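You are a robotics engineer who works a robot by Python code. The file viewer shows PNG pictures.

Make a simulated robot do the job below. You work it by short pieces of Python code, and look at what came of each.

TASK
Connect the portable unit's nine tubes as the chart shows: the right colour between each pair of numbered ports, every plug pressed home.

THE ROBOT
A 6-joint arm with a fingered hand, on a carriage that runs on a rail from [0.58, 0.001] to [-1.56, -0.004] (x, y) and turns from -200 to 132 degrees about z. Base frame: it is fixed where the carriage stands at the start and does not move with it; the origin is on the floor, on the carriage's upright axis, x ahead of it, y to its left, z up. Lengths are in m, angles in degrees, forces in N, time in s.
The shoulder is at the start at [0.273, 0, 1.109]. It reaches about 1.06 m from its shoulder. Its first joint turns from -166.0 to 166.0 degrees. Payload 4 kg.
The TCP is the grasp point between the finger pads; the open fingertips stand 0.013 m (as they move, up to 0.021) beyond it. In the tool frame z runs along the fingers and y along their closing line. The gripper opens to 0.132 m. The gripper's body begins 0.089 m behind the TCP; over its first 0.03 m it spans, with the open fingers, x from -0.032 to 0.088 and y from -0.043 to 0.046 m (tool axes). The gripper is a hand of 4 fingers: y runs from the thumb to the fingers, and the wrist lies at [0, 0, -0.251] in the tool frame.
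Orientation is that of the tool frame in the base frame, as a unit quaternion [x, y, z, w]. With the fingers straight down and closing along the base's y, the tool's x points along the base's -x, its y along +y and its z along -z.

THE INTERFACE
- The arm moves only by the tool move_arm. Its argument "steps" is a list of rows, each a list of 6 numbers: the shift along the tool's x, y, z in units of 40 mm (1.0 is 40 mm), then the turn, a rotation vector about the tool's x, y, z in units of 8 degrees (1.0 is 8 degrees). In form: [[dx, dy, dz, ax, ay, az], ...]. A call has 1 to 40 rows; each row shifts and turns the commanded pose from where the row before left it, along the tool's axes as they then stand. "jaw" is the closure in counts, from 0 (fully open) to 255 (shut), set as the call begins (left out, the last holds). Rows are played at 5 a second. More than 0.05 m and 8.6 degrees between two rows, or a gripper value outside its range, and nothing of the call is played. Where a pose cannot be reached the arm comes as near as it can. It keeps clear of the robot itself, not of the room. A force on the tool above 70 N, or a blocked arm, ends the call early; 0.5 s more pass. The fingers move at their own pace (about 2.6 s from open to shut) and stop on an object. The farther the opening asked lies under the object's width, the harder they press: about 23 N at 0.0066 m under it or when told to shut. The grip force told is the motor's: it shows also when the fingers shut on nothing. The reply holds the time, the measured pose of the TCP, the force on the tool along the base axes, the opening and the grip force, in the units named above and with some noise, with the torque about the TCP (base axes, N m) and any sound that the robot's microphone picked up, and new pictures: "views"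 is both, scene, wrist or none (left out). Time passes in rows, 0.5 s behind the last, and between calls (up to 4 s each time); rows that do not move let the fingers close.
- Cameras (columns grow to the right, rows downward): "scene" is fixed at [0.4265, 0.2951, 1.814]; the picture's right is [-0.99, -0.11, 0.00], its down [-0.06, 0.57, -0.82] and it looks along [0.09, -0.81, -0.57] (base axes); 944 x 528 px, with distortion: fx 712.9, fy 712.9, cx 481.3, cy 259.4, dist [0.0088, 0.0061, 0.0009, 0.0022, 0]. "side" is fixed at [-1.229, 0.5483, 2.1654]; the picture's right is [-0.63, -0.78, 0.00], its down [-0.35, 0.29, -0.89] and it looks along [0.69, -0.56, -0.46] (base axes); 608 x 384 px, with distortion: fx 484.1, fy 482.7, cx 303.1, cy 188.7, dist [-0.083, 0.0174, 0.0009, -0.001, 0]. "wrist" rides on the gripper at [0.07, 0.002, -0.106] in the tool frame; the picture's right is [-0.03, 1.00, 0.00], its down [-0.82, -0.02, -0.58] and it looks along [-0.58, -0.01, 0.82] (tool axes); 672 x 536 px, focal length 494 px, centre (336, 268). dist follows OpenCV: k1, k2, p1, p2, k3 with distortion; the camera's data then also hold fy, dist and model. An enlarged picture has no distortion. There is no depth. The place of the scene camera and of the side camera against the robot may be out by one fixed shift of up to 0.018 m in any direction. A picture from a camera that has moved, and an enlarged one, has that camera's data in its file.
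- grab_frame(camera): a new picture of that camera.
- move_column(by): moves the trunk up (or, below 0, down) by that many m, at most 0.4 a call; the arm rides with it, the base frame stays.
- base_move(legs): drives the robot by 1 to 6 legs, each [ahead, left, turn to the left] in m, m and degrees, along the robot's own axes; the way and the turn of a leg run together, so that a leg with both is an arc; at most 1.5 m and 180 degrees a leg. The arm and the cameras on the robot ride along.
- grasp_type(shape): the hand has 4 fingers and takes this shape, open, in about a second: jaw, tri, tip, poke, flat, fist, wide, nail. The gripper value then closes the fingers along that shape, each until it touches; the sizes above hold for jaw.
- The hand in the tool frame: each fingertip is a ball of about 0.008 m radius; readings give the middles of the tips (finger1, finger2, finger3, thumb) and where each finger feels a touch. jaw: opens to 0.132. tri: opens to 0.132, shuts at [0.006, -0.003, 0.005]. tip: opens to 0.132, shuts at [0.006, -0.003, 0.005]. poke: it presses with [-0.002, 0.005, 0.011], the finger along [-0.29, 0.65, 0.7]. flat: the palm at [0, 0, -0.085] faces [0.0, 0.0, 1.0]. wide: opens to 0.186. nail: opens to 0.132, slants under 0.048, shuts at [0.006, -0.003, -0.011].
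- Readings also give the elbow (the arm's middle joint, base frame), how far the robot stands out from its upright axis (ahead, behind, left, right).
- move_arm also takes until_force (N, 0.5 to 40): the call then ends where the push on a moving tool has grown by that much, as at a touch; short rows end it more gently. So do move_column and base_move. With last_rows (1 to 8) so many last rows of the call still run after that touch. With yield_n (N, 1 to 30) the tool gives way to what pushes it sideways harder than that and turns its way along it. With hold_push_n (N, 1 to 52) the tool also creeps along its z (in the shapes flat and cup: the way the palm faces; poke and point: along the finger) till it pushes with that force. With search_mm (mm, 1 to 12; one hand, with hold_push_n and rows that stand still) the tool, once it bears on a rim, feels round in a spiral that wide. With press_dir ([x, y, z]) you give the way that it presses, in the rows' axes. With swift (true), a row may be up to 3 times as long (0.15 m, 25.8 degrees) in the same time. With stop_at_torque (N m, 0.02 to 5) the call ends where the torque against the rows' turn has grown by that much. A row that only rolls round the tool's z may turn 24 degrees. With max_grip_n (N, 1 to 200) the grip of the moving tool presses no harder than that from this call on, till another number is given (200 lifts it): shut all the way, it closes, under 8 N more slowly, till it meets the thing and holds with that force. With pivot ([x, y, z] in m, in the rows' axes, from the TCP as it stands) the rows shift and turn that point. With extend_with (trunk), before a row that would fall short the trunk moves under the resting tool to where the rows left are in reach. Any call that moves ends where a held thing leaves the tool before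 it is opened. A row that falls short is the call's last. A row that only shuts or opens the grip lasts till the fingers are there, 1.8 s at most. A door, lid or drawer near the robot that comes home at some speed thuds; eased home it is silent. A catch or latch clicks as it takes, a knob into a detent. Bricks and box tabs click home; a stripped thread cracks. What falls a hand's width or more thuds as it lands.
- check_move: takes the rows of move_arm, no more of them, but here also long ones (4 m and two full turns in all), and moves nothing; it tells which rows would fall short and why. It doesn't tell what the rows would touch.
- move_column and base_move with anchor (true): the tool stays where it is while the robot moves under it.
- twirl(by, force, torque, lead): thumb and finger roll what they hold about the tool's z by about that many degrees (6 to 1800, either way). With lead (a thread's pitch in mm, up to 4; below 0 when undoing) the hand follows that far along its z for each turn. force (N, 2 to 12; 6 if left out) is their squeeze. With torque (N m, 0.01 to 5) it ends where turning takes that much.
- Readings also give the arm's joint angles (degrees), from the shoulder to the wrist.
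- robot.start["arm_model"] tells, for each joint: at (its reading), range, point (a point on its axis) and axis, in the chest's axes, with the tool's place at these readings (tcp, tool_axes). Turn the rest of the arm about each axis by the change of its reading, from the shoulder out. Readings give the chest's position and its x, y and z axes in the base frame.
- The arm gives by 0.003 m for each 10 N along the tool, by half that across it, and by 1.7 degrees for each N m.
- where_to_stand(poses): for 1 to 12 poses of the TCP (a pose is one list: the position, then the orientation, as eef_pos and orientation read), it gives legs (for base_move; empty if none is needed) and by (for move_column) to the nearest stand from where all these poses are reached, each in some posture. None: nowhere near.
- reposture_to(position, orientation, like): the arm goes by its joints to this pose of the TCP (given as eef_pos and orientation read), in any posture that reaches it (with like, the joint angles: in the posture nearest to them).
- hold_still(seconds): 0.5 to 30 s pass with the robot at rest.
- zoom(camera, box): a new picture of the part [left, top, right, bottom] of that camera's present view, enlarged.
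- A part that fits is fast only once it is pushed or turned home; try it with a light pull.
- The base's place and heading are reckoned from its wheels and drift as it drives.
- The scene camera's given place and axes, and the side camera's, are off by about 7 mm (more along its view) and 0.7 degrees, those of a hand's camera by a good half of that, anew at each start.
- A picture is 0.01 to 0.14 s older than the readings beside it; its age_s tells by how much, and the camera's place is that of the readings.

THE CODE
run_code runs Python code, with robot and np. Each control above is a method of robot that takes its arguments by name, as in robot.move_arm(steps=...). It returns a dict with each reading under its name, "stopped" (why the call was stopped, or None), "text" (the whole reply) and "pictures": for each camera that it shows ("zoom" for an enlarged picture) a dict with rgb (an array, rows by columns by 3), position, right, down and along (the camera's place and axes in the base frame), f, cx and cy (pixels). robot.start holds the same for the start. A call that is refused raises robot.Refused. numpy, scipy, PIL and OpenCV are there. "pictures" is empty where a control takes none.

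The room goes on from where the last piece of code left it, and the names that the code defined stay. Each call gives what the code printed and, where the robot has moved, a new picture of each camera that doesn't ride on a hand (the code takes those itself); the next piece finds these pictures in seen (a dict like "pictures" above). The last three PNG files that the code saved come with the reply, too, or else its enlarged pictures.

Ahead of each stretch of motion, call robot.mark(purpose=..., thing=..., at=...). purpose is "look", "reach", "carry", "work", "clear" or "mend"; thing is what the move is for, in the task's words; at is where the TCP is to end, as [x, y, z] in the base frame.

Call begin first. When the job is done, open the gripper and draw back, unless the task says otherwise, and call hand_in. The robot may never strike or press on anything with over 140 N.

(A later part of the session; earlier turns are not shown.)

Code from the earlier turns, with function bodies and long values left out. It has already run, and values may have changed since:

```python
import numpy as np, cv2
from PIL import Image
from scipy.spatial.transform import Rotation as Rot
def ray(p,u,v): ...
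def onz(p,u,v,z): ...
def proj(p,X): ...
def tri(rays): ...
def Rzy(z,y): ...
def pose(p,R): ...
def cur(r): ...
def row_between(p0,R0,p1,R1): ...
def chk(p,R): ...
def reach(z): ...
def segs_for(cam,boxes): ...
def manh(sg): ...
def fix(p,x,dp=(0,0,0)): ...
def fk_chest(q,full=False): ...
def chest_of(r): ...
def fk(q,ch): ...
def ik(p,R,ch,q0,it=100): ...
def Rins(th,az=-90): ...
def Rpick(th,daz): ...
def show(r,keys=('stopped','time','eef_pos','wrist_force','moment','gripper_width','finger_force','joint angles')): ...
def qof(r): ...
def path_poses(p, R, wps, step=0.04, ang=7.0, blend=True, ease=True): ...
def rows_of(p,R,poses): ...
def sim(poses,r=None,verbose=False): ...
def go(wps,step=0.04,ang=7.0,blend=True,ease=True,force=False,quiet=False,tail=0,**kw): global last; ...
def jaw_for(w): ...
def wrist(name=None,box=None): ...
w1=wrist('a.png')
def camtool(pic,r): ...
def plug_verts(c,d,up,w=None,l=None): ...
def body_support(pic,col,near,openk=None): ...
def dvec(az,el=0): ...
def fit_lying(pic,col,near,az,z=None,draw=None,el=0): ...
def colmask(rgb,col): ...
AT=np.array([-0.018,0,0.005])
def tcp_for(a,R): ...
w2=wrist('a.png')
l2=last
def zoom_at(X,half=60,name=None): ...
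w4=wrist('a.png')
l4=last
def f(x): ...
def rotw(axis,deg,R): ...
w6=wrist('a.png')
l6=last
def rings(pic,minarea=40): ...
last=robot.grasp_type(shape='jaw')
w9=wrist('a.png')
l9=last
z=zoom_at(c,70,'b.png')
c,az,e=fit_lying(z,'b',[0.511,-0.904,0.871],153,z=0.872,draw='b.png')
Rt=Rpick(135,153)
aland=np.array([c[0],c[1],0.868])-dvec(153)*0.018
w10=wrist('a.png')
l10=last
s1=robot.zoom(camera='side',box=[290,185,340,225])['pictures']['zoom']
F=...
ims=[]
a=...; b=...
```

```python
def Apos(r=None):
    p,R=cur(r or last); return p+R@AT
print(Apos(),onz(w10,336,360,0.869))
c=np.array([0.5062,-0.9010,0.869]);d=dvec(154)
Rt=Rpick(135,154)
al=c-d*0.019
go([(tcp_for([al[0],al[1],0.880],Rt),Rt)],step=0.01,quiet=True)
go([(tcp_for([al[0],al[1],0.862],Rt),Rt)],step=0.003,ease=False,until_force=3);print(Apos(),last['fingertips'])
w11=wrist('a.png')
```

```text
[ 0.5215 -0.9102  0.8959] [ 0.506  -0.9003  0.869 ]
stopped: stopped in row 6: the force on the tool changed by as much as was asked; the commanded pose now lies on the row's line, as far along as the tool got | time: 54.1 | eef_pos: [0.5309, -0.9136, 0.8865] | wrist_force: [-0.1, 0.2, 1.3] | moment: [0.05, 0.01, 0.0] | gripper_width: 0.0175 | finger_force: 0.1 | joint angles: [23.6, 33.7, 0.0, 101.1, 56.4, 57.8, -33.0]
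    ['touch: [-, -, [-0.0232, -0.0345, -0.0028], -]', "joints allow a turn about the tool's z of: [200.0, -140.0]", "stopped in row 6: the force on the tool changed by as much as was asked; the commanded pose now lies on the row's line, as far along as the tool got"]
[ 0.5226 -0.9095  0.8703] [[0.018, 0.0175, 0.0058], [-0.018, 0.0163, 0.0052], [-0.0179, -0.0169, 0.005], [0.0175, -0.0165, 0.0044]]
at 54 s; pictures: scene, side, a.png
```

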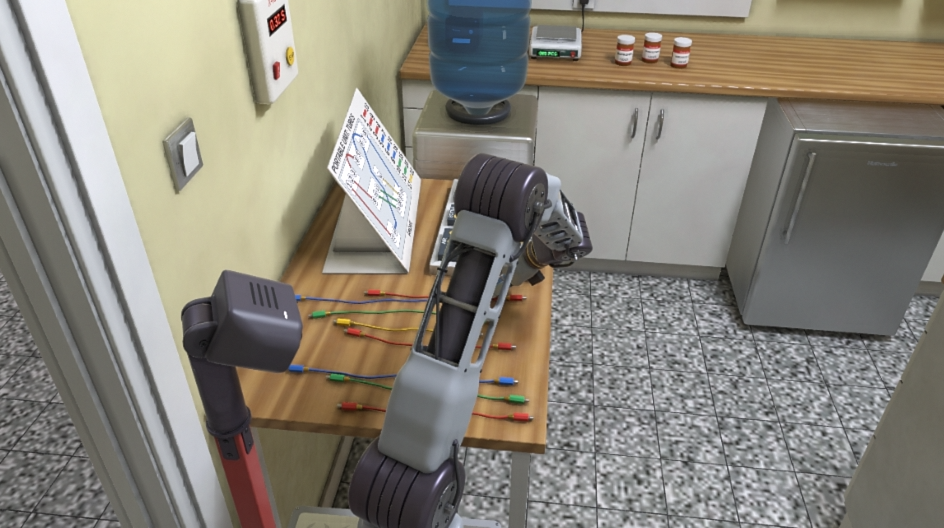

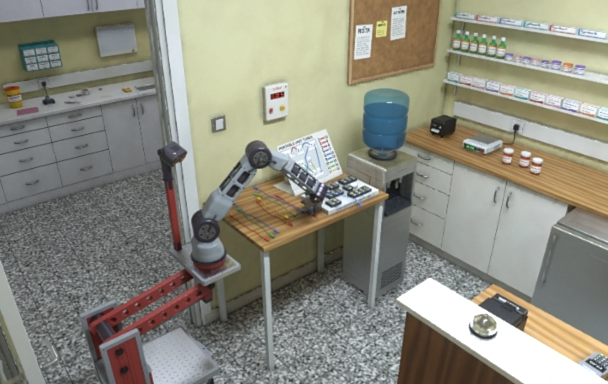

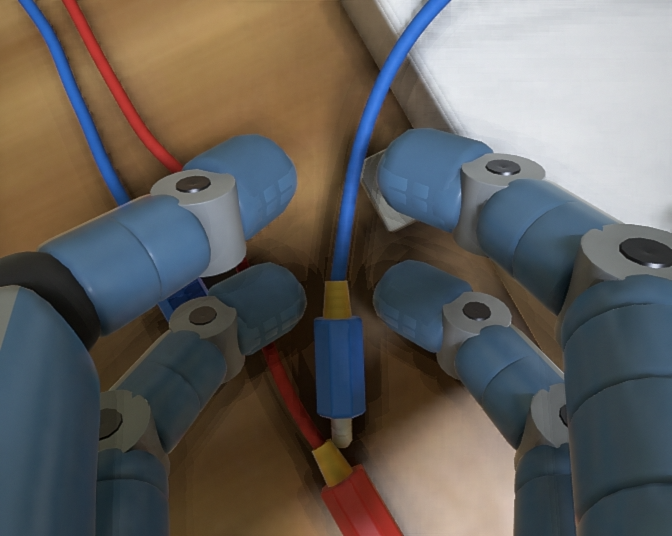

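```python
a=Apos();tg=a+d*0.0145;tg[2]=0.8700
go([(tcp_for(tg,Rt),Rt)],step=0.005,ease=False,tail=1)
zA=wrist('a.png',[215,200,465,470])
last=robot.move_arm(steps=[[0]*6]*2,jaw=243);show(last);print(last['fingertips'])
zB=wrist('b.png',[215,200,465,470])
```

```text
stopped: None | time: 55.1 | eef_pos: [0.5208, -0.9061, 0.8876] | wrist_force: [0.6, 0.1, 0.5] | moment: [0.0, 0.0, 0.0] | gripper_width: 0.0175 | finger_force: 0.1 | joint angles: [25.2, 33.5, 0.0, 101.9, 56.4, 58.3, -34.7]
    ["joints allow a turn about the tool's z of: [200.0, -130.0]"]
stopped: None | time: 56.4 | eef_pos: [0.521, -0.9063, 0.8875] | wrist_force: [-0.5, 0.3, 0.4] | moment: [-0.01, 0.02, 0.01] | gripper_width: 0.0074 | finger_force: 0.0 | joint angles: [25.2, 33.5, 0.0, 101.8, 56.4, 58.3, -34.7]
    ['mean force: [0.02, 0.0, 0.34]', 'touch: [-, [-0.0178, 0.006, 0.0054], [-0.0192, -0.0065, 0.0062], -]', "joints allow a turn about the tool's z of: [200.0, -130.0]"]
[[0.0184, 0.0075, 0.0026], [-0.0182, 0.0133, 0.0062], [-0.0188, -0.013, 0.006], [0.018, -0.0081, 0.0041]]
at 57 s; pictures: scene, side, a.png, b.png
```

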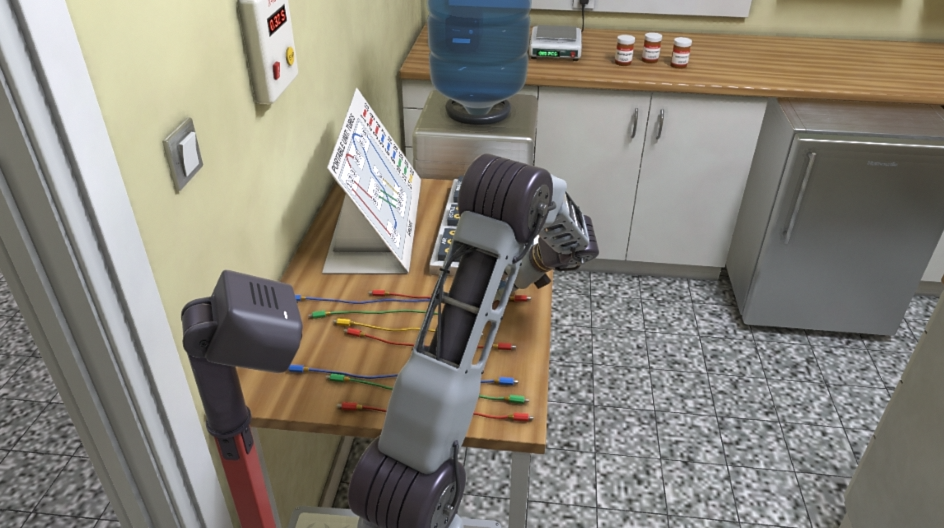

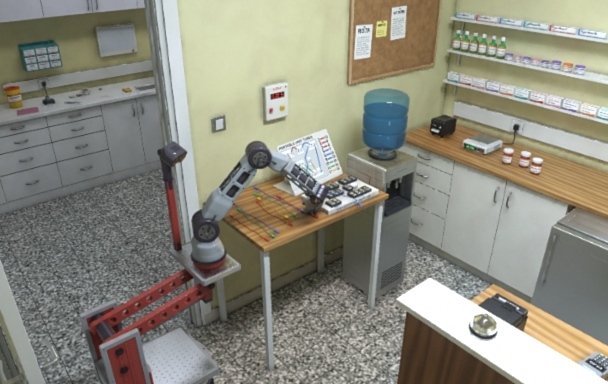

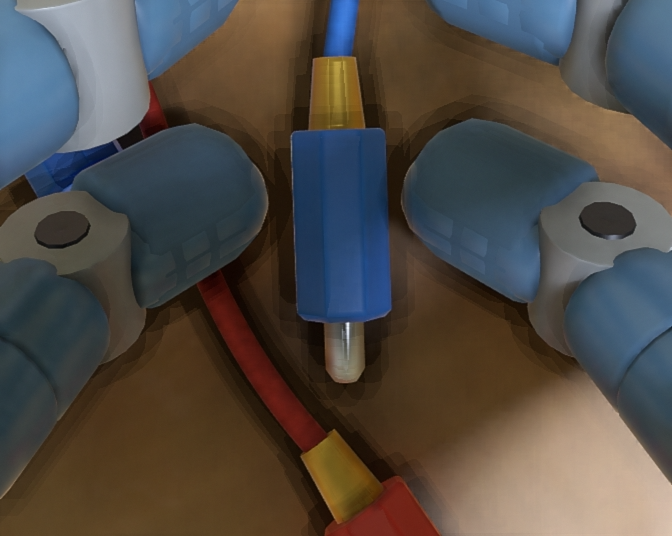

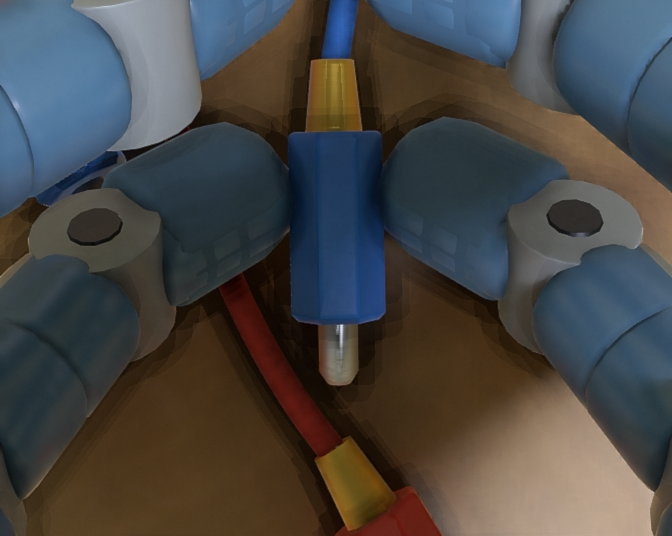

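```python
Rt2=Rpick(135,128)
a=Apos();goal=np.array([0.455,-0.808,0.872])
robot.mark(purpose='mend',thing='fallen blue tube to a free patch',at=tcp_for(goal,Rt2).tolist())
Rm=Rpick(135,141)
go([(tcp_for(a+[0,0,0.035],Rt),Rt),(tcp_for((a+goal)/2+[0,0,0.04],Rm),Rm),(tcp_for(goal+[0,0,0.025],Rt2),Rt2),(tcp_for(goal+[0,0,0.006],Rt2),Rt2)],step=0.025,ang=6);print(last['fingertips'])
zC=wrist('b.png',[215,200,465,470]);w12=wrist('a.png')
s1=robot.zoom(camera='side',box=[280,178,380,238])['pictures']['zoom'];Image.fromarray(s1['rgb']).save('c.png')
```

```text
stopped: None | time: 58.8 | eef_pos: [0.4581, -0.815, 0.8928] | wrist_force: [0.4, -0.9, -0.8] | moment: [0.01, 0.02, 0.02] | gripper_width: 0.0068 | finger_force: 0.1 | joint angles: [34.6, 20.2, 0.0, 124.8, 71.9, 45.0, -39.5]
    ['touch: [-, [-0.018, 0.006, 0.0049], [-0.0194, -0.0065, 0.0062], -]', "joints allow a turn about the tool's z of: [210.0, -130.0]"]
[[0.0178, 0.0107, 0.0052], [-0.0181, 0.0127, 0.0051], [-0.018, -0.0117, 0.0062], [0.0182, -0.0117, 0.0042]]
at 59 s; pictures: scene, side, b.png, a.png, c.png
```

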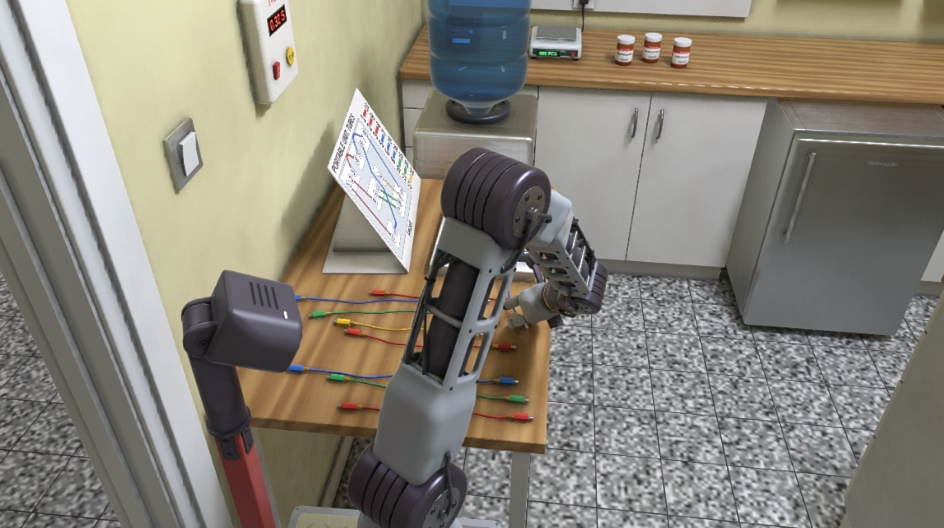

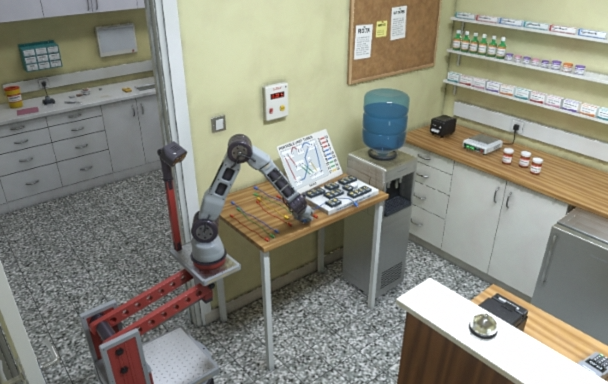

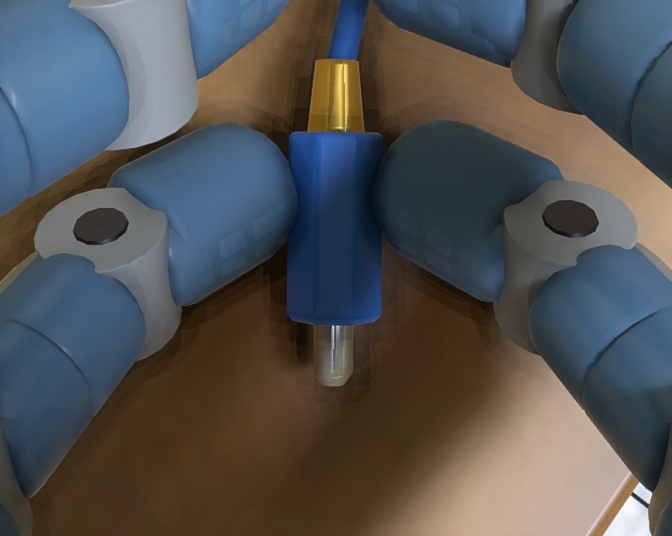

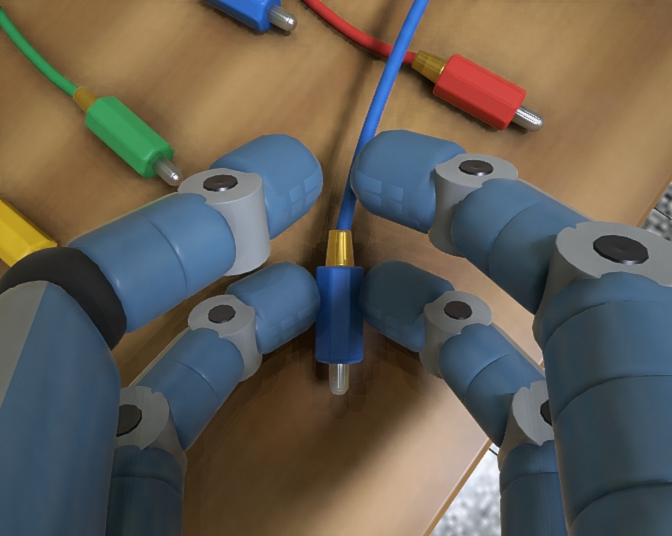

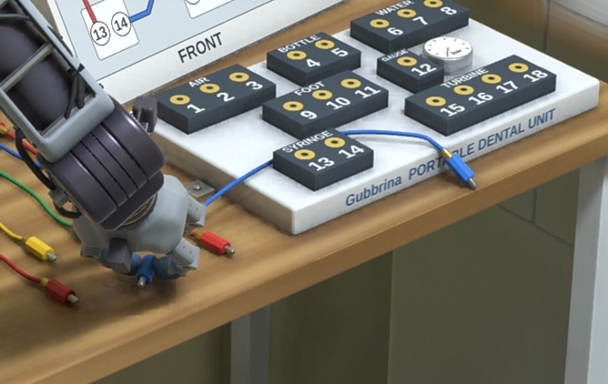

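```python
z0=wrist(None,[280,220,400,400]);t0=last['time']
last=robot.hold_still(seconds=6);show(last);print(last['fingertips'])
z1_=wrist(None,[280,220,400,400])
Image.fromarray(np.concatenate([z0['rgb'][:,150:520],z1_['rgb'][:,150:520]],1)).save('a.png')
```

```text
stopped: None | time: 65.1 | eef_pos: [0.4583, -0.8151, 0.893] | wrist_force: [0.0, 0.1, -0.6] | moment: [-0.01, 0.02, -0.02] | gripper_width: 0.007 | finger_force: 0.1 | joint angles: [34.6, 20.2, 0.0, 124.8, 71.8, 45.0, -39.4]
    ['mean force: [-0.05, -0.07, -0.12]', 'touch: [-, [-0.0183, 0.0066, 0.0053], [-0.0188, -0.0057, 0.0055], -]']
[[0.0178, 0.0107, 0.0052], [-0.0181, 0.0127, 0.0051], [-0.0178, -0.0121, 0.0057], [0.0182, -0.0117, 0.0042]]
at 65 s; pictures: scene, side, a.png
```

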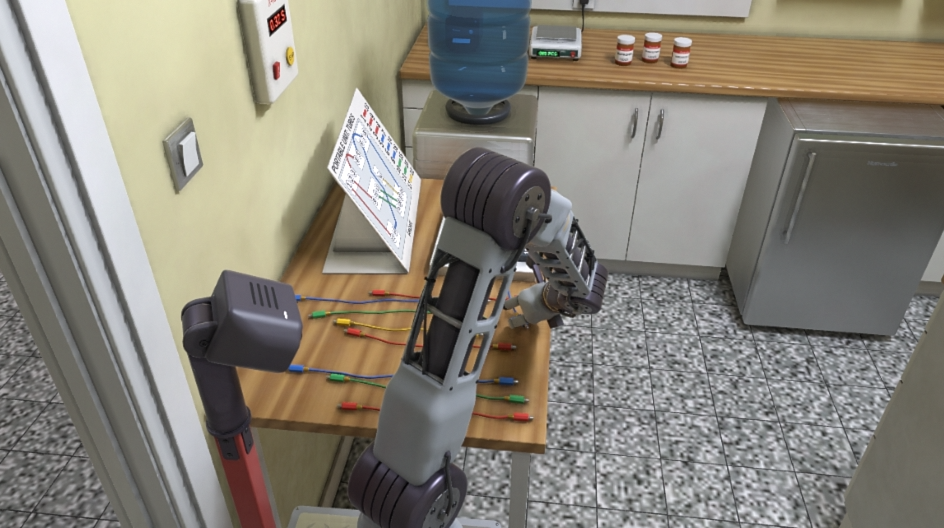

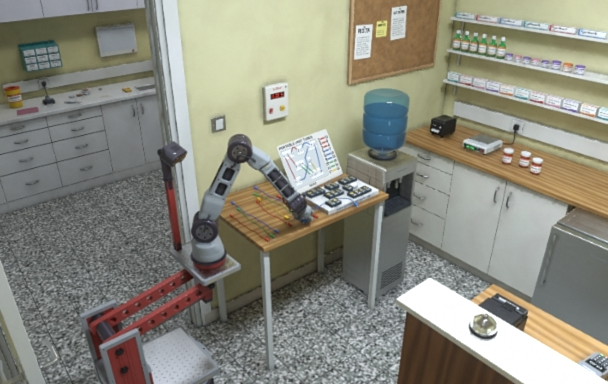

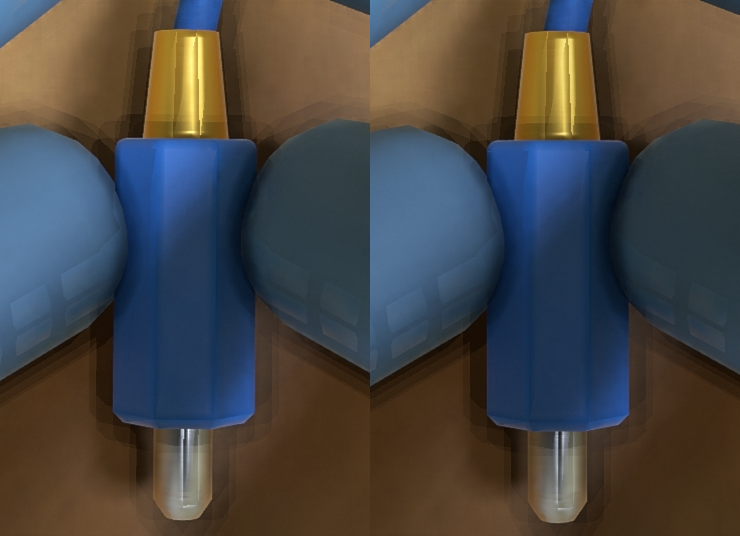

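```python
PW,PL=0.0132,0.026
a=Apos()
go([(tcp_for([a[0],a[1],0.866],Rt2),Rt2)],step=0.003,ease=False,until_force=2.5);print(Apos())
a=Apos()
Rg=Rpick(91.5,126)
last=robot.move_arm(steps=[[0]*6],jaw=jaw_for(0.020))
wps=[(tcp_for(a+[0,0,0.003],Rpick(t,128-2*(135-t)/43.5)),Rpick(t,128-2*(135-t)/43.5)) for t in (128,121,114,107,100,91.5)]
go(wps,ang=7.5,blend=False,tail=1);print(Apos())
w13=wrist('a.png');l13=last
z=zoom_at(Apos(),80,'b.png')
print(fit_lying(z,'b',Apos(),126,z=0.8675))
```

```text
stopped: stopped in row 4: the force on the tool changed by as much as was asked; the commanded pose now lies on the row's line, as far along as the tool got | time: 66.5 | eef_pos: [0.4584, -0.8162, 0.8871] | wrist_force: [0.1, -1.1, 0.6] | moment: [0.04, -0.01, 0.01] | gripper_width: 0.007 | finger_force: 0.1 | joint angles: [34.5, 20.8, 0.0, 125.3, 73.3, 44.3, -40.8]
    ['touch: [-, [-0.019, 0.0067, 0.006], [-0.0192, -0.0059, 0.0046], -]', "joints allow a turn about the tool's z of: [210.0, -130.0]", "stopped in row 4: the force on the tool changed by as much as was asked; the commanded pose now lies on the row's line, as far along as the tool got"]
[ 0.4528 -0.8089  0.8708]
stopped: None | time: 69.9 | eef_pos: [0.4635, -0.8226, 0.8798] | wrist_force: [0.6, -0.1, -0.2] | moment: [0.03, -0.02, -0.04] | gripper_width: 0.0197 | finger_force: 0.1 | joint angles: [15.3, 23.5, 0.0, 107.1, 1.3, 48.1, 39.4]
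    ["joints allow a turn about the tool's z of: [130.0, -210.0]"]
[ 0.4529 -0.8082  0.8743]
(array([ 0.4446, -0.8043,  0.8675]), np.float64(117.6334937548223), 13.783821694024311)
at 70 s; pictures: scene, side, a.png, b.png
```

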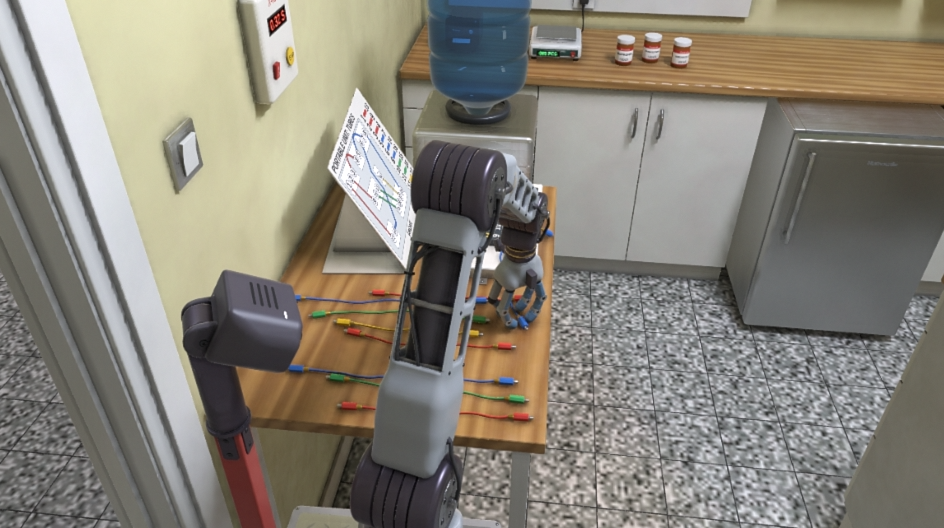

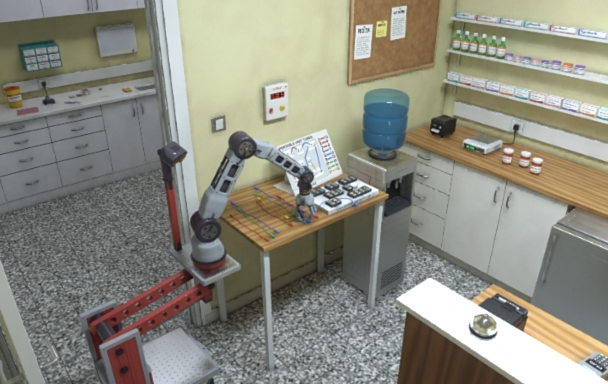

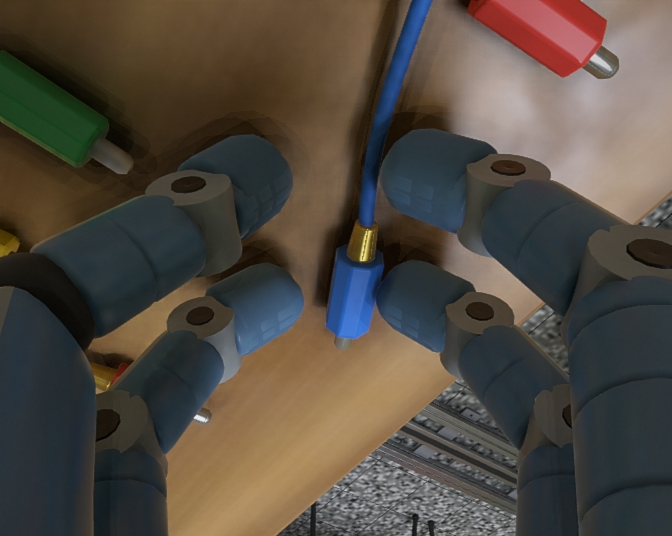

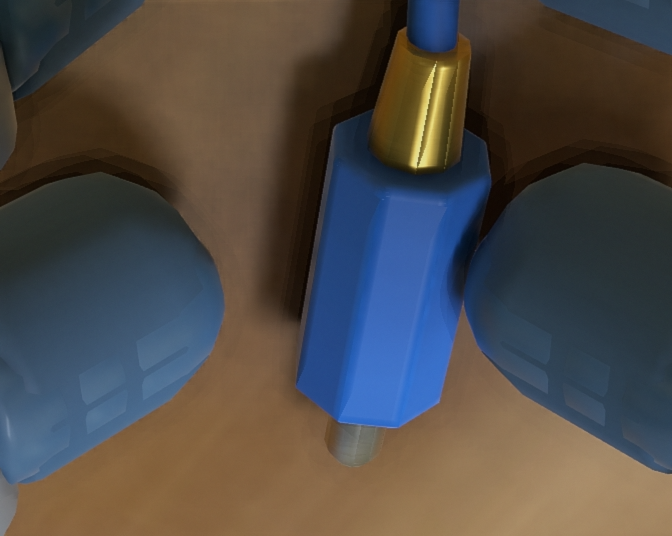

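```python
p,R=cur(last);a=Apos()+R[:,1]*0.0038
Rg=Rpick(91.5,119)
go([(tcp_for([a[0],a[1],0.873],Rg),Rg)],ease=False,quiet=True)
go([(tcp_for([a[0],a[1],0.861],Rg),Rg)],step=0.002,ease=False,until_force=8);print(Apos(),last['fingertips'])
zA=wrist('a.png',[215,130,465,400])
```

```text
stopped: stopped in row 5: the force on the tool changed by as much as was asked; the commanded pose now lies on the row's line, as far along as the tool got | time: 72.4 | eef_pos: [0.4581, -0.8273, 0.8753] | wrist_force: [0.9, -0.5, 0.0] | moment: [-0.01, 0.02, 0.02] | gripper_width: 0.0204 | finger_force: 0.0 | joint angles: [15.7, 24.6, 0.0, 106.0, 1.2, 48.6, 46.2]
    ['touch: [-, [-0.0229, 0.0173, 0.0156], -, -]', "joints allow a turn about the tool's z of: [120.0, -210.0]", "stopped in row 5: the force on the tool changed by as much as was asked; the commanded pose now lies on the row's line, as far along as the tool got"]
[ 0.4495 -0.8116  0.8699] [[0.0186, 0.0178, 0.0047], [-0.0173, 0.0177, 0.005], [-0.0182, -0.0171, 0.0048], [0.0182, -0.0179, 0.0054]]
at 72 s; pictures: scene, side, a.png
```

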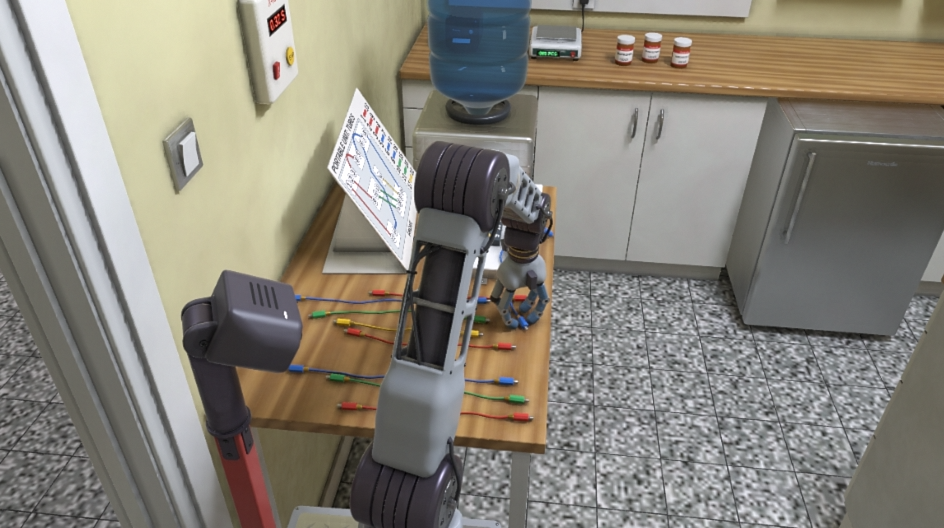

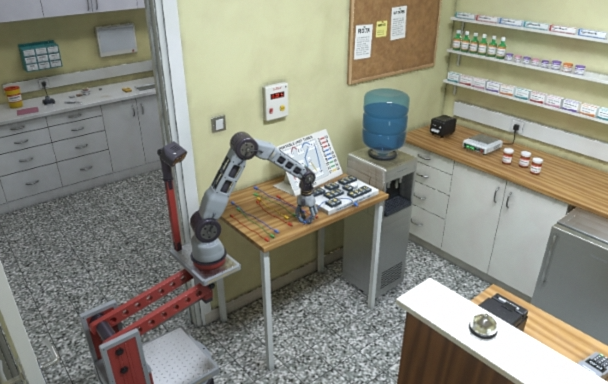

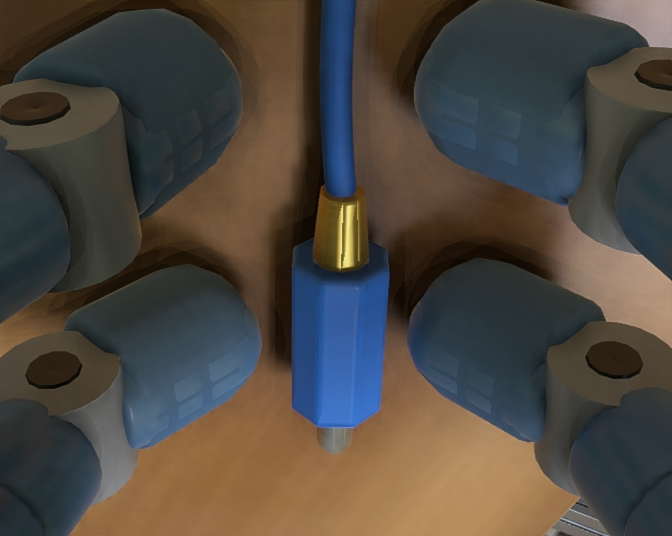

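```python
z0=wrist(None,[280,220,400,400])
last=robot.move_arm(steps=[[0]*6]*6,jaw=240,hold_push_n=20);show(last);print(Apos(),last['fingertips'])
z1_=wrist(None,[280,220,400,400]);w14=wrist()
p,R=cur(last)
go([(p+[0,0,0.012],R)],step=0.006,tail=1);print(Apos(),last['fingertips'])
z2_=wrist(None,[280,220,400,400])
Image.fromarray(np.concatenate([q['rgb'][:,150:520] for q in(z0,z1_,z2_)],1)).save('a.png')
Image.fromarray(np.concatenate([w14['rgb'],wrist()['rgb']],1)).save('b.png')
```

```text
stopped: None | time: 74.4 | eef_pos: [0.4582, -0.8267, 0.8744] | wrist_force: [0.1, 1.7, 21.8] | moment: [0.45, 0.23, 0.0] | gripper_width: 0.0083 | finger_force: 0.1 | joint angles: [15.5, 24.7, 0.0, 106.1, 0.7, 48.3, 46.7]
    ['mean force: [-0.32, 0.28, 16.78]', 'touch: [-, [-0.021, 0.009, 0.0093], [-0.0212, -0.0093, 0.0097], -]', "joints allow a turn about the tool's z of: [120.0, -210.0]"]
[ 0.4495 -0.8111  0.8691] [[0.0179, 0.0113, 0.0045], [-0.0177, 0.0116, 0.0044], [-0.0179, -0.0114, 0.0054], [0.0188, -0.0126, 0.0044]]
stopped: None | time: 75.9 | eef_pos: [0.4581, -0.8253, 0.8788] | wrist_force: [0.7, 0.6, -0.1] | moment: [0.0, -0.05, 0.04] | gripper_width: 0.0074 | finger_force: 0.0 | joint angles: [15.8, 24.2, 0.0, 106.3, 1.4, 48.3, 45.9]
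    ['touch: [-, [-0.0181, 0.0074, 0.0055], [-0.0194, -0.006, 0.0069], -]', "joints allow a turn about the tool's z of: [120.0, -210.0]"]
[ 0.4495 -0.8097  0.8733] [[0.0179, 0.0113, 0.0045], [-0.0175, 0.0125, 0.0058], [-0.0183, -0.0128, 0.0055], [0.0174, -0.0112, 0.0046]]
at 76 s; pictures: scene, side, a.png, b.png
```

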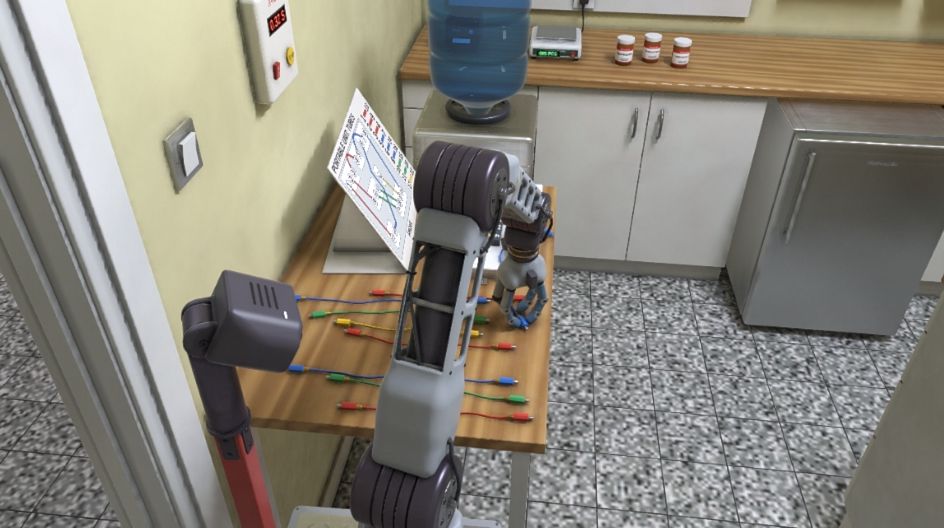

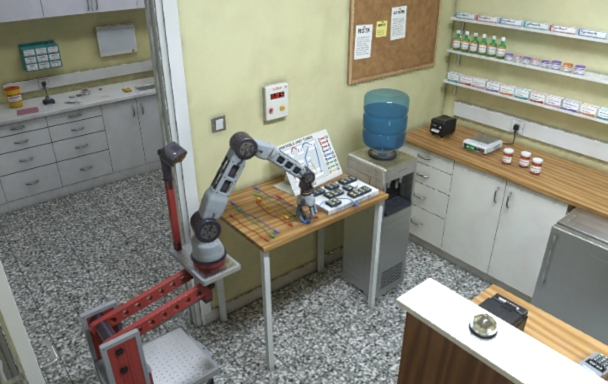

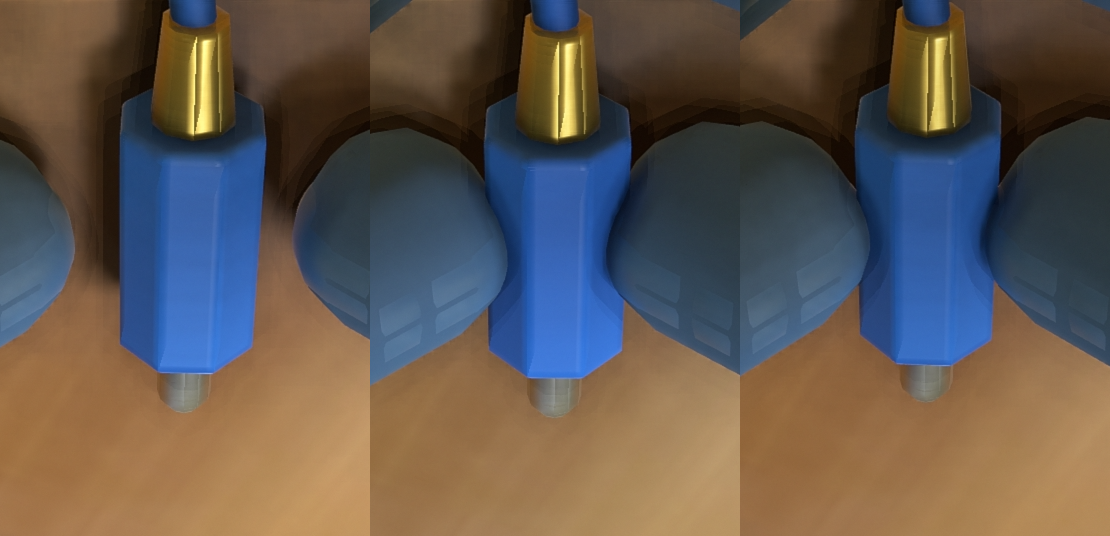

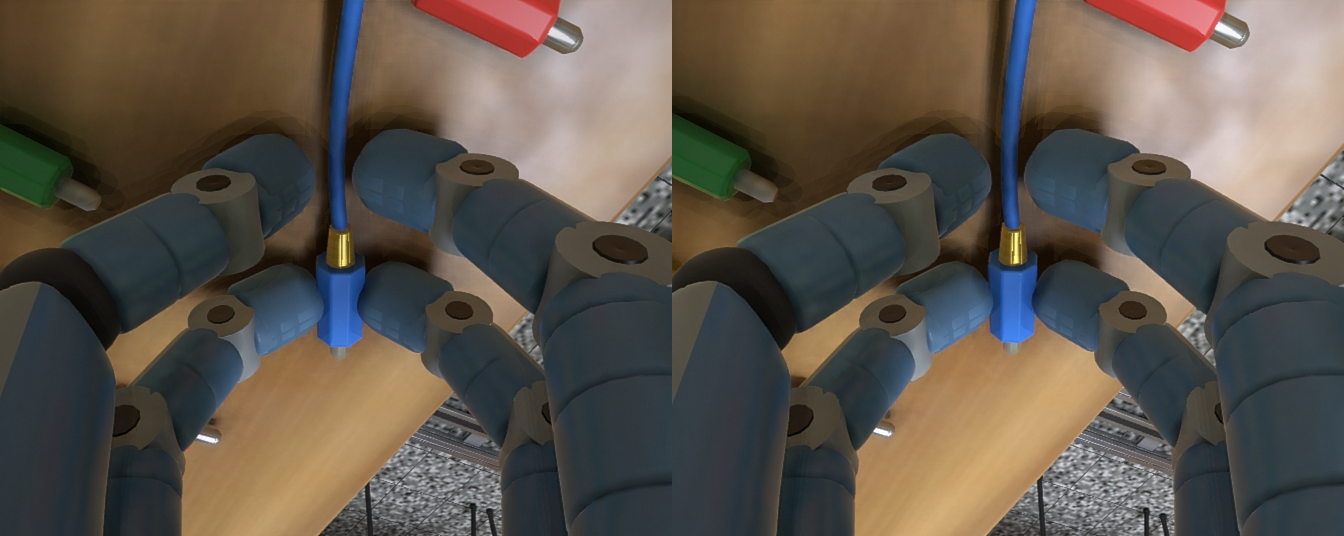

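```python
def ends(pic):
    # top of body and bottom of body along the centre column band (blue mask)
    f=pic['rgb'].astype(float);m=(f[...,2]>1.35*f[...,1])&(f[...,2]>1.9*f[...,0])&(f[...,2]>120)
    col=m[:,320:350].mean(1)>0.5
    ys=np.nonzero(col)[0];return ys.max()
ims=[z2_]
for i in range(3):
    last=robot.hold_still(seconds=2);ims.append(wrist(None,[280,220,400,400]));print(last['time'],[l for l in last['text'].split('\n') if 'touch' in l],last['fingertips'][1:3],ends(ims[-1]))
Image.fromarray(np.concatenate([q['rgb'][:,200:480] for q in ims],1)).save('a.png')
```

```text
77.9 ['touch: [-, [-0.0182, 0.006, 0.0057], [-0.018, -0.0055, 0.0057], -]'] [[-0.0175, 0.0125, 0.0058], [-0.0184, -0.0129, 0.0054]] 368
79.9 ['touch: [-, [-0.0185, 0.0072, 0.0056], [-0.0189, -0.0066, 0.0065], -]'] [[-0.0175, 0.0125, 0.0058], [-0.0178, -0.012, 0.0054]] 369
81.9 ['touch: [-, [-0.0179, 0.0054, 0.0063], [-0.019, -0.007, 0.0054], -]'] [[-0.019, 0.0127, 0.0046], [-0.0178, -0.012, 0.0054]] 368
at 82 s; pictures: scene, side, a.png
```

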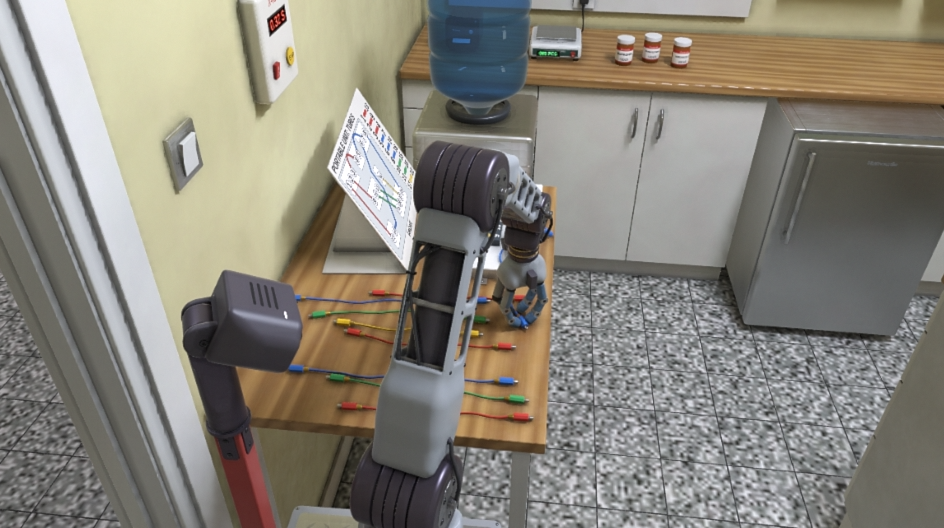

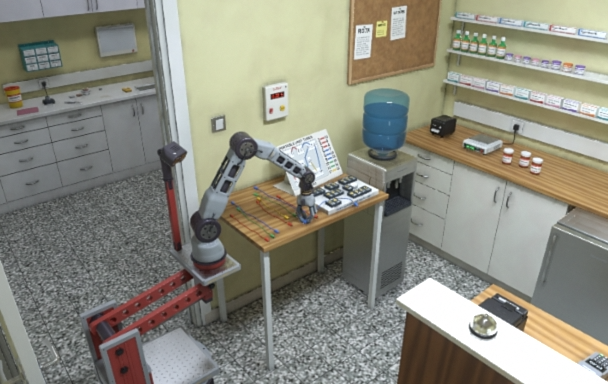

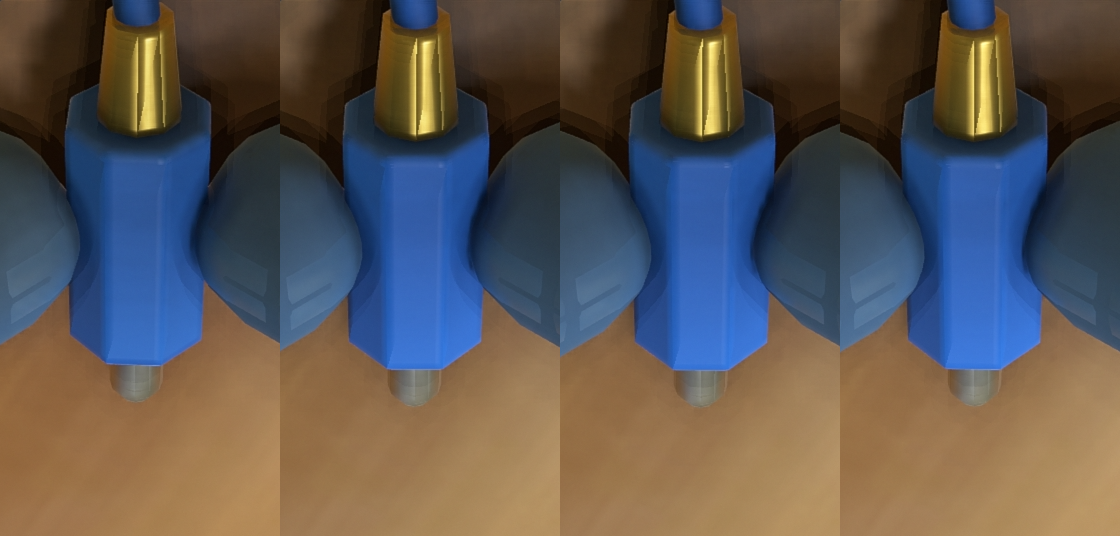

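```python
ims=[ims[-1]]
last=robot.move_arm(steps=[[0]*6]*2,jaw=250);show(last);print(last['fingertips']);ims.append(wrist(None,[280,220,400,400]))
for i in range(2):
    last=robot.hold_still(seconds=2);ims.append(wrist(None,[280,220,400,400]));print(last['time'],last['finger_force'],[l for l in last['text'].split('\n') if 'touch' in l],last['fingertips'],ends(ims[-1]))
Image.fromarray(np.concatenate([q['rgb'][:,200:480] for q in ims],1)).save('a.png')
zB=wrist('b.png',[215,130,465,400])
```

```text
stopped: None | time: 83.0 | eef_pos: [0.4581, -0.8254, 0.8787] | wrist_force: [-0.8, 0.0, -0.2] | moment: [0.02, -0.01, 0.0] | gripper_width: 0.0048 | finger_force: 7.4 | joint angles: [15.8, 24.2, 0.0, 106.3, 1.4, 48.3, 45.9]
    ['mean force: [-0.35, -0.36, -0.05]', 'touch: [-, [-0.0185, 0.0059, 0.0066], [-0.0187, -0.0074, 0.0068], -]', "joints allow a turn about the tool's z of: [120.0, -210.0]"]
[[0.0183, 0.0057, 0.0029], [-0.019, 0.0127, 0.0046], [-0.0178, -0.012, 0.0054], [0.0184, -0.0069, 0.0039]]
85.0 0.1 ['touch: [-, [-0.0181, 0.0057, 0.0072], [-0.019, -0.0076, 0.0081], -]'] [[0.018, 0.0091, 0.0048], [-0.0178, 0.0133, 0.0061], [-0.0178, -0.0127, 0.0066], [0.0187, -0.0093, 0.0053]] 358
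87.0 0.1 ['touch: [-, [-0.0177, 0.0061, 0.0066], [-0.018, -0.0062, 0.0076], -]'] [[0.018, 0.0091, 0.0048], [-0.0179, 0.0122, 0.0061], [-0.018, -0.0123, 0.0061], [0.0187, -0.0093, 0.0053]] 358
at 87 s; pictures: scene, side, a.png, b.png
```

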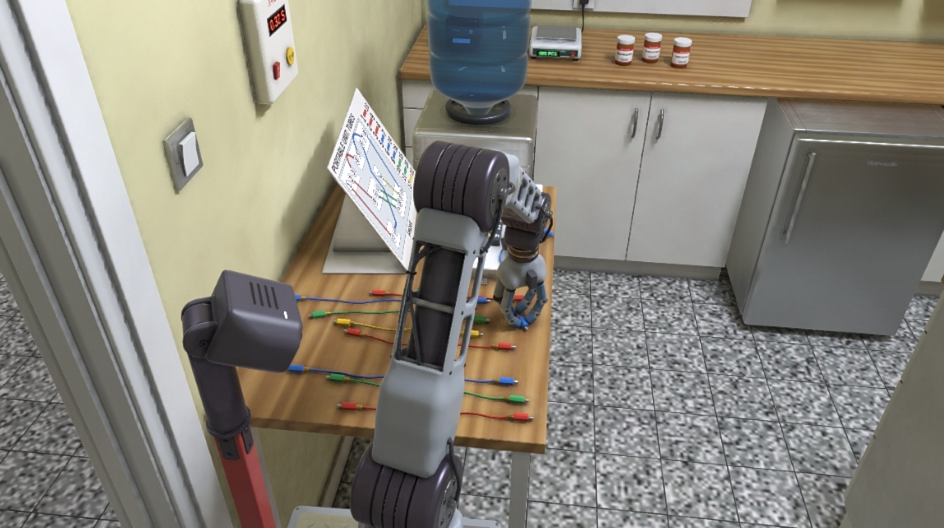

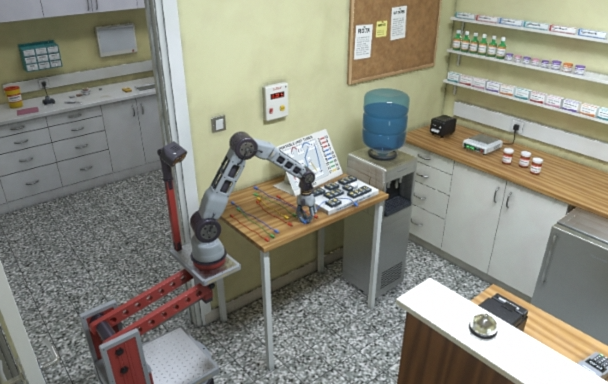

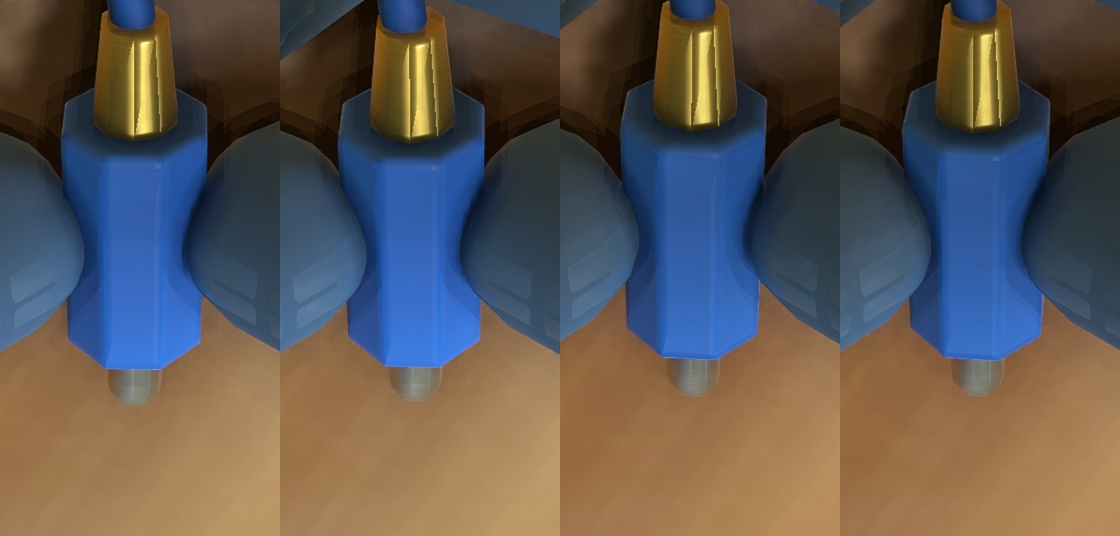

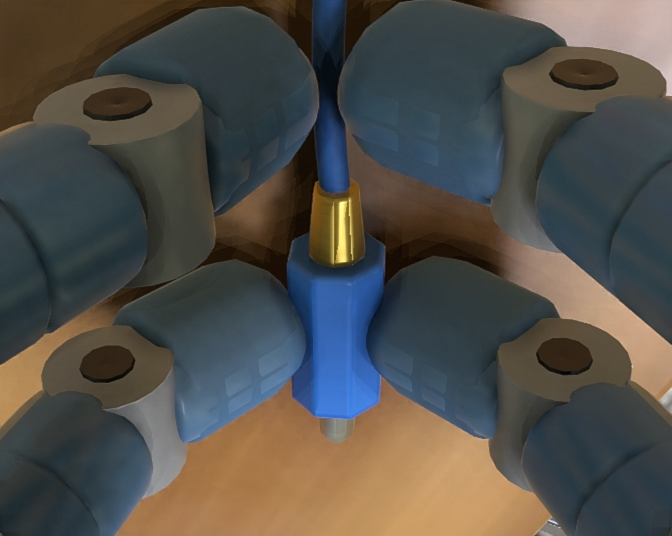

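```python
def azof(p):
    c=np.array(last['chest position']);return np.degrees(np.arctan2(p[1]-c[1],p[0]-c[0]))
def hp(a,th,roll=0,daz=0):
    # pose with the front pair at a, fingers pitched th from straight down in the arm's plane, rolled about z
    p=np.array(a,float)
    for i in range(3):
        R=Rins(th,azof(p)+daz)@Rot.from_euler('z',roll,degrees=True).as_matrix();p=tcp_for(a,R)
    return p,R
def params(r=None):
    p,R=cur(r or last);az=azof(p);f=dvec(az)
    th=np.degrees(np.arctan2(R[:,2]@f,-R[2,2]));M=Rins(th,az).T@R
    return np.r_[p+R@AT,th,np.degrees(np.arctan2(M[1,0],M[0,0]))]
from scipy.interpolate import PchipInterpolator
def plan(keys,step=0.035,ang=7.0,rollstep=8.0):
    K=np.array([params()]+[np.r_[k[0],k[1],k[2]] for k in keys],float)
    seg=[max(np.linalg.norm(b[:3]-a[:3])/step,np.hypot((b[3]-a[3])/ang,(b[4]-a[4])/rollstep),0.3) for a,b in zip(K[:-1],K[1:])]
    c=np.r_[0,np.cumsum(seg)];F=PchipInterpolator(c,K,axis=0);T=c[-1]
    n=max(2,int(np.ceil(T+1.2)))
    p0_,R0_=cur(last);pa,Ra=hp(K[0,:3],K[0,3],K[0,4]);dR=Rot.from_matrix(Ra.T@R0_).as_rotvec()
    while True:
        w=np.ones(n);w[0]=0.5;w[-1]=0.35
        if n>4:w[-2]=0.75
        s=np.cumsum(w)/w.sum()*T;poses=[]
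        for t in s:
            k=F(min(t,T));p,R=hp(k[:3],k[3],k[4]);R=R@Rot.from_rotvec(dR*max(0,1-t/min(T,3))).as_matrix()
            poses.append((tcp_for(k[:3],R),R))
        rows=np.array(rows_of(p0_,R0_,poses))
        if np.linalg.norm(rows[:,:3],axis=1).max()<1.22 and np.linalg.norm(rows[:,3:],axis=1).max()<1.06: return poses,rows.tolist()
        n+=1
def fly(keys,step=0.035,ang=7.0,rollstep=8.0,tail=0,force=False,quiet=False,dry=False,**kw):
    global last
    poses,rows=plan(keys,step,ang,rollstep);Q,bad=sim(poses)
    if dry: print(len(rows),bad);print(Q[::max(1,len(Q)//8)].round(0),Q[-1].round(0));return
    if bad and not force: raise RuntimeError(f'path trouble {bad[:4]}')
    rows=rows+[[0.]*6]*tail
    while rows:
        last=robot.move_arm(steps=rows[:40],**kw);rows=rows[40:]
        if last['stopped']: break
    if not quiet: show(last)
    return last
print(params())
keys=[([0.46,-0.82,0.93],22,-62),([0.475,-0.87,1.02],62,-88),([0.485,-0.94,1.14],88,-90),([0.485,-0.975,1.31],90,-90)]
fly(keys,step=0.03,dry=True)
robot.mark(purpose='carry',thing='blue tube to port 18',at=[0.475,-1.27,0.97])
fly(keys,step=0.03,tail=4)
w15=wrist('a.png');l15=last
s1=robot.zoom(camera='side',box=[255,110,395,230])['pictures']['zoom'];Image.fromarray(s1['rgb']).save('c.png')
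zB=wrist('b.png',[215,130,465,400])
```

```text
[  0.4496  -0.8098   0.8733   1.1351 -42.4968]
23 []
[[ 15.  22. 108.   1.  46.  44.]
 [ 14.  15. 115.   0.  36.  34.]
 [ 13.   9. 121.   0.  25.  26.]
 [ 12.   5. 127.   0.  12.  16.]
 [ 12.   3. 132.  -0.  -3.   8.]
 [ 11.   2. 135.  -0. -18.   2.]
 [ 10.   4. 136.  -0. -33.   1.]
 [  9.   7. 132.  -0. -44.   0.]
 [  9.   5. 127.  -0. -40.   0.]
 [  9.   3. 120.  -0. -32.   0.]
 [  9.   1. 113.  -0. -24.   0.]
 [  8.   0. 109.  -0. -19.   0.]] [  8.   0. 109.  -0. -19.   0.]
stopped: stopped in row 1: the held thing left the tool; the commanded pose is now the measured one | time: 87.6 | eef_pos: [0.4582, -0.8255, 0.8792] | wrist_force: [0.2, -0.5, -1.1] | moment: [-0.02, -0.02, 0.03] | gripper_width: 0.0028 | finger_force: 0.1 | joint angles: [15.8, 24.1, 0.0, 106.3, 1.4, 48.3, 46.0]
    ['touch: [-, [-0.0186, 0.0055, 0.0077], [-0.018, -0.0065, 0.009], -]', "joints allow a turn about the tool's z of: [120.0, -210.0]", 'stopped in row 1: the held thing left the tool; the commanded pose is now the measured one']
at 88 s; pictures: scene, side, a.png, c.png, b.png
```

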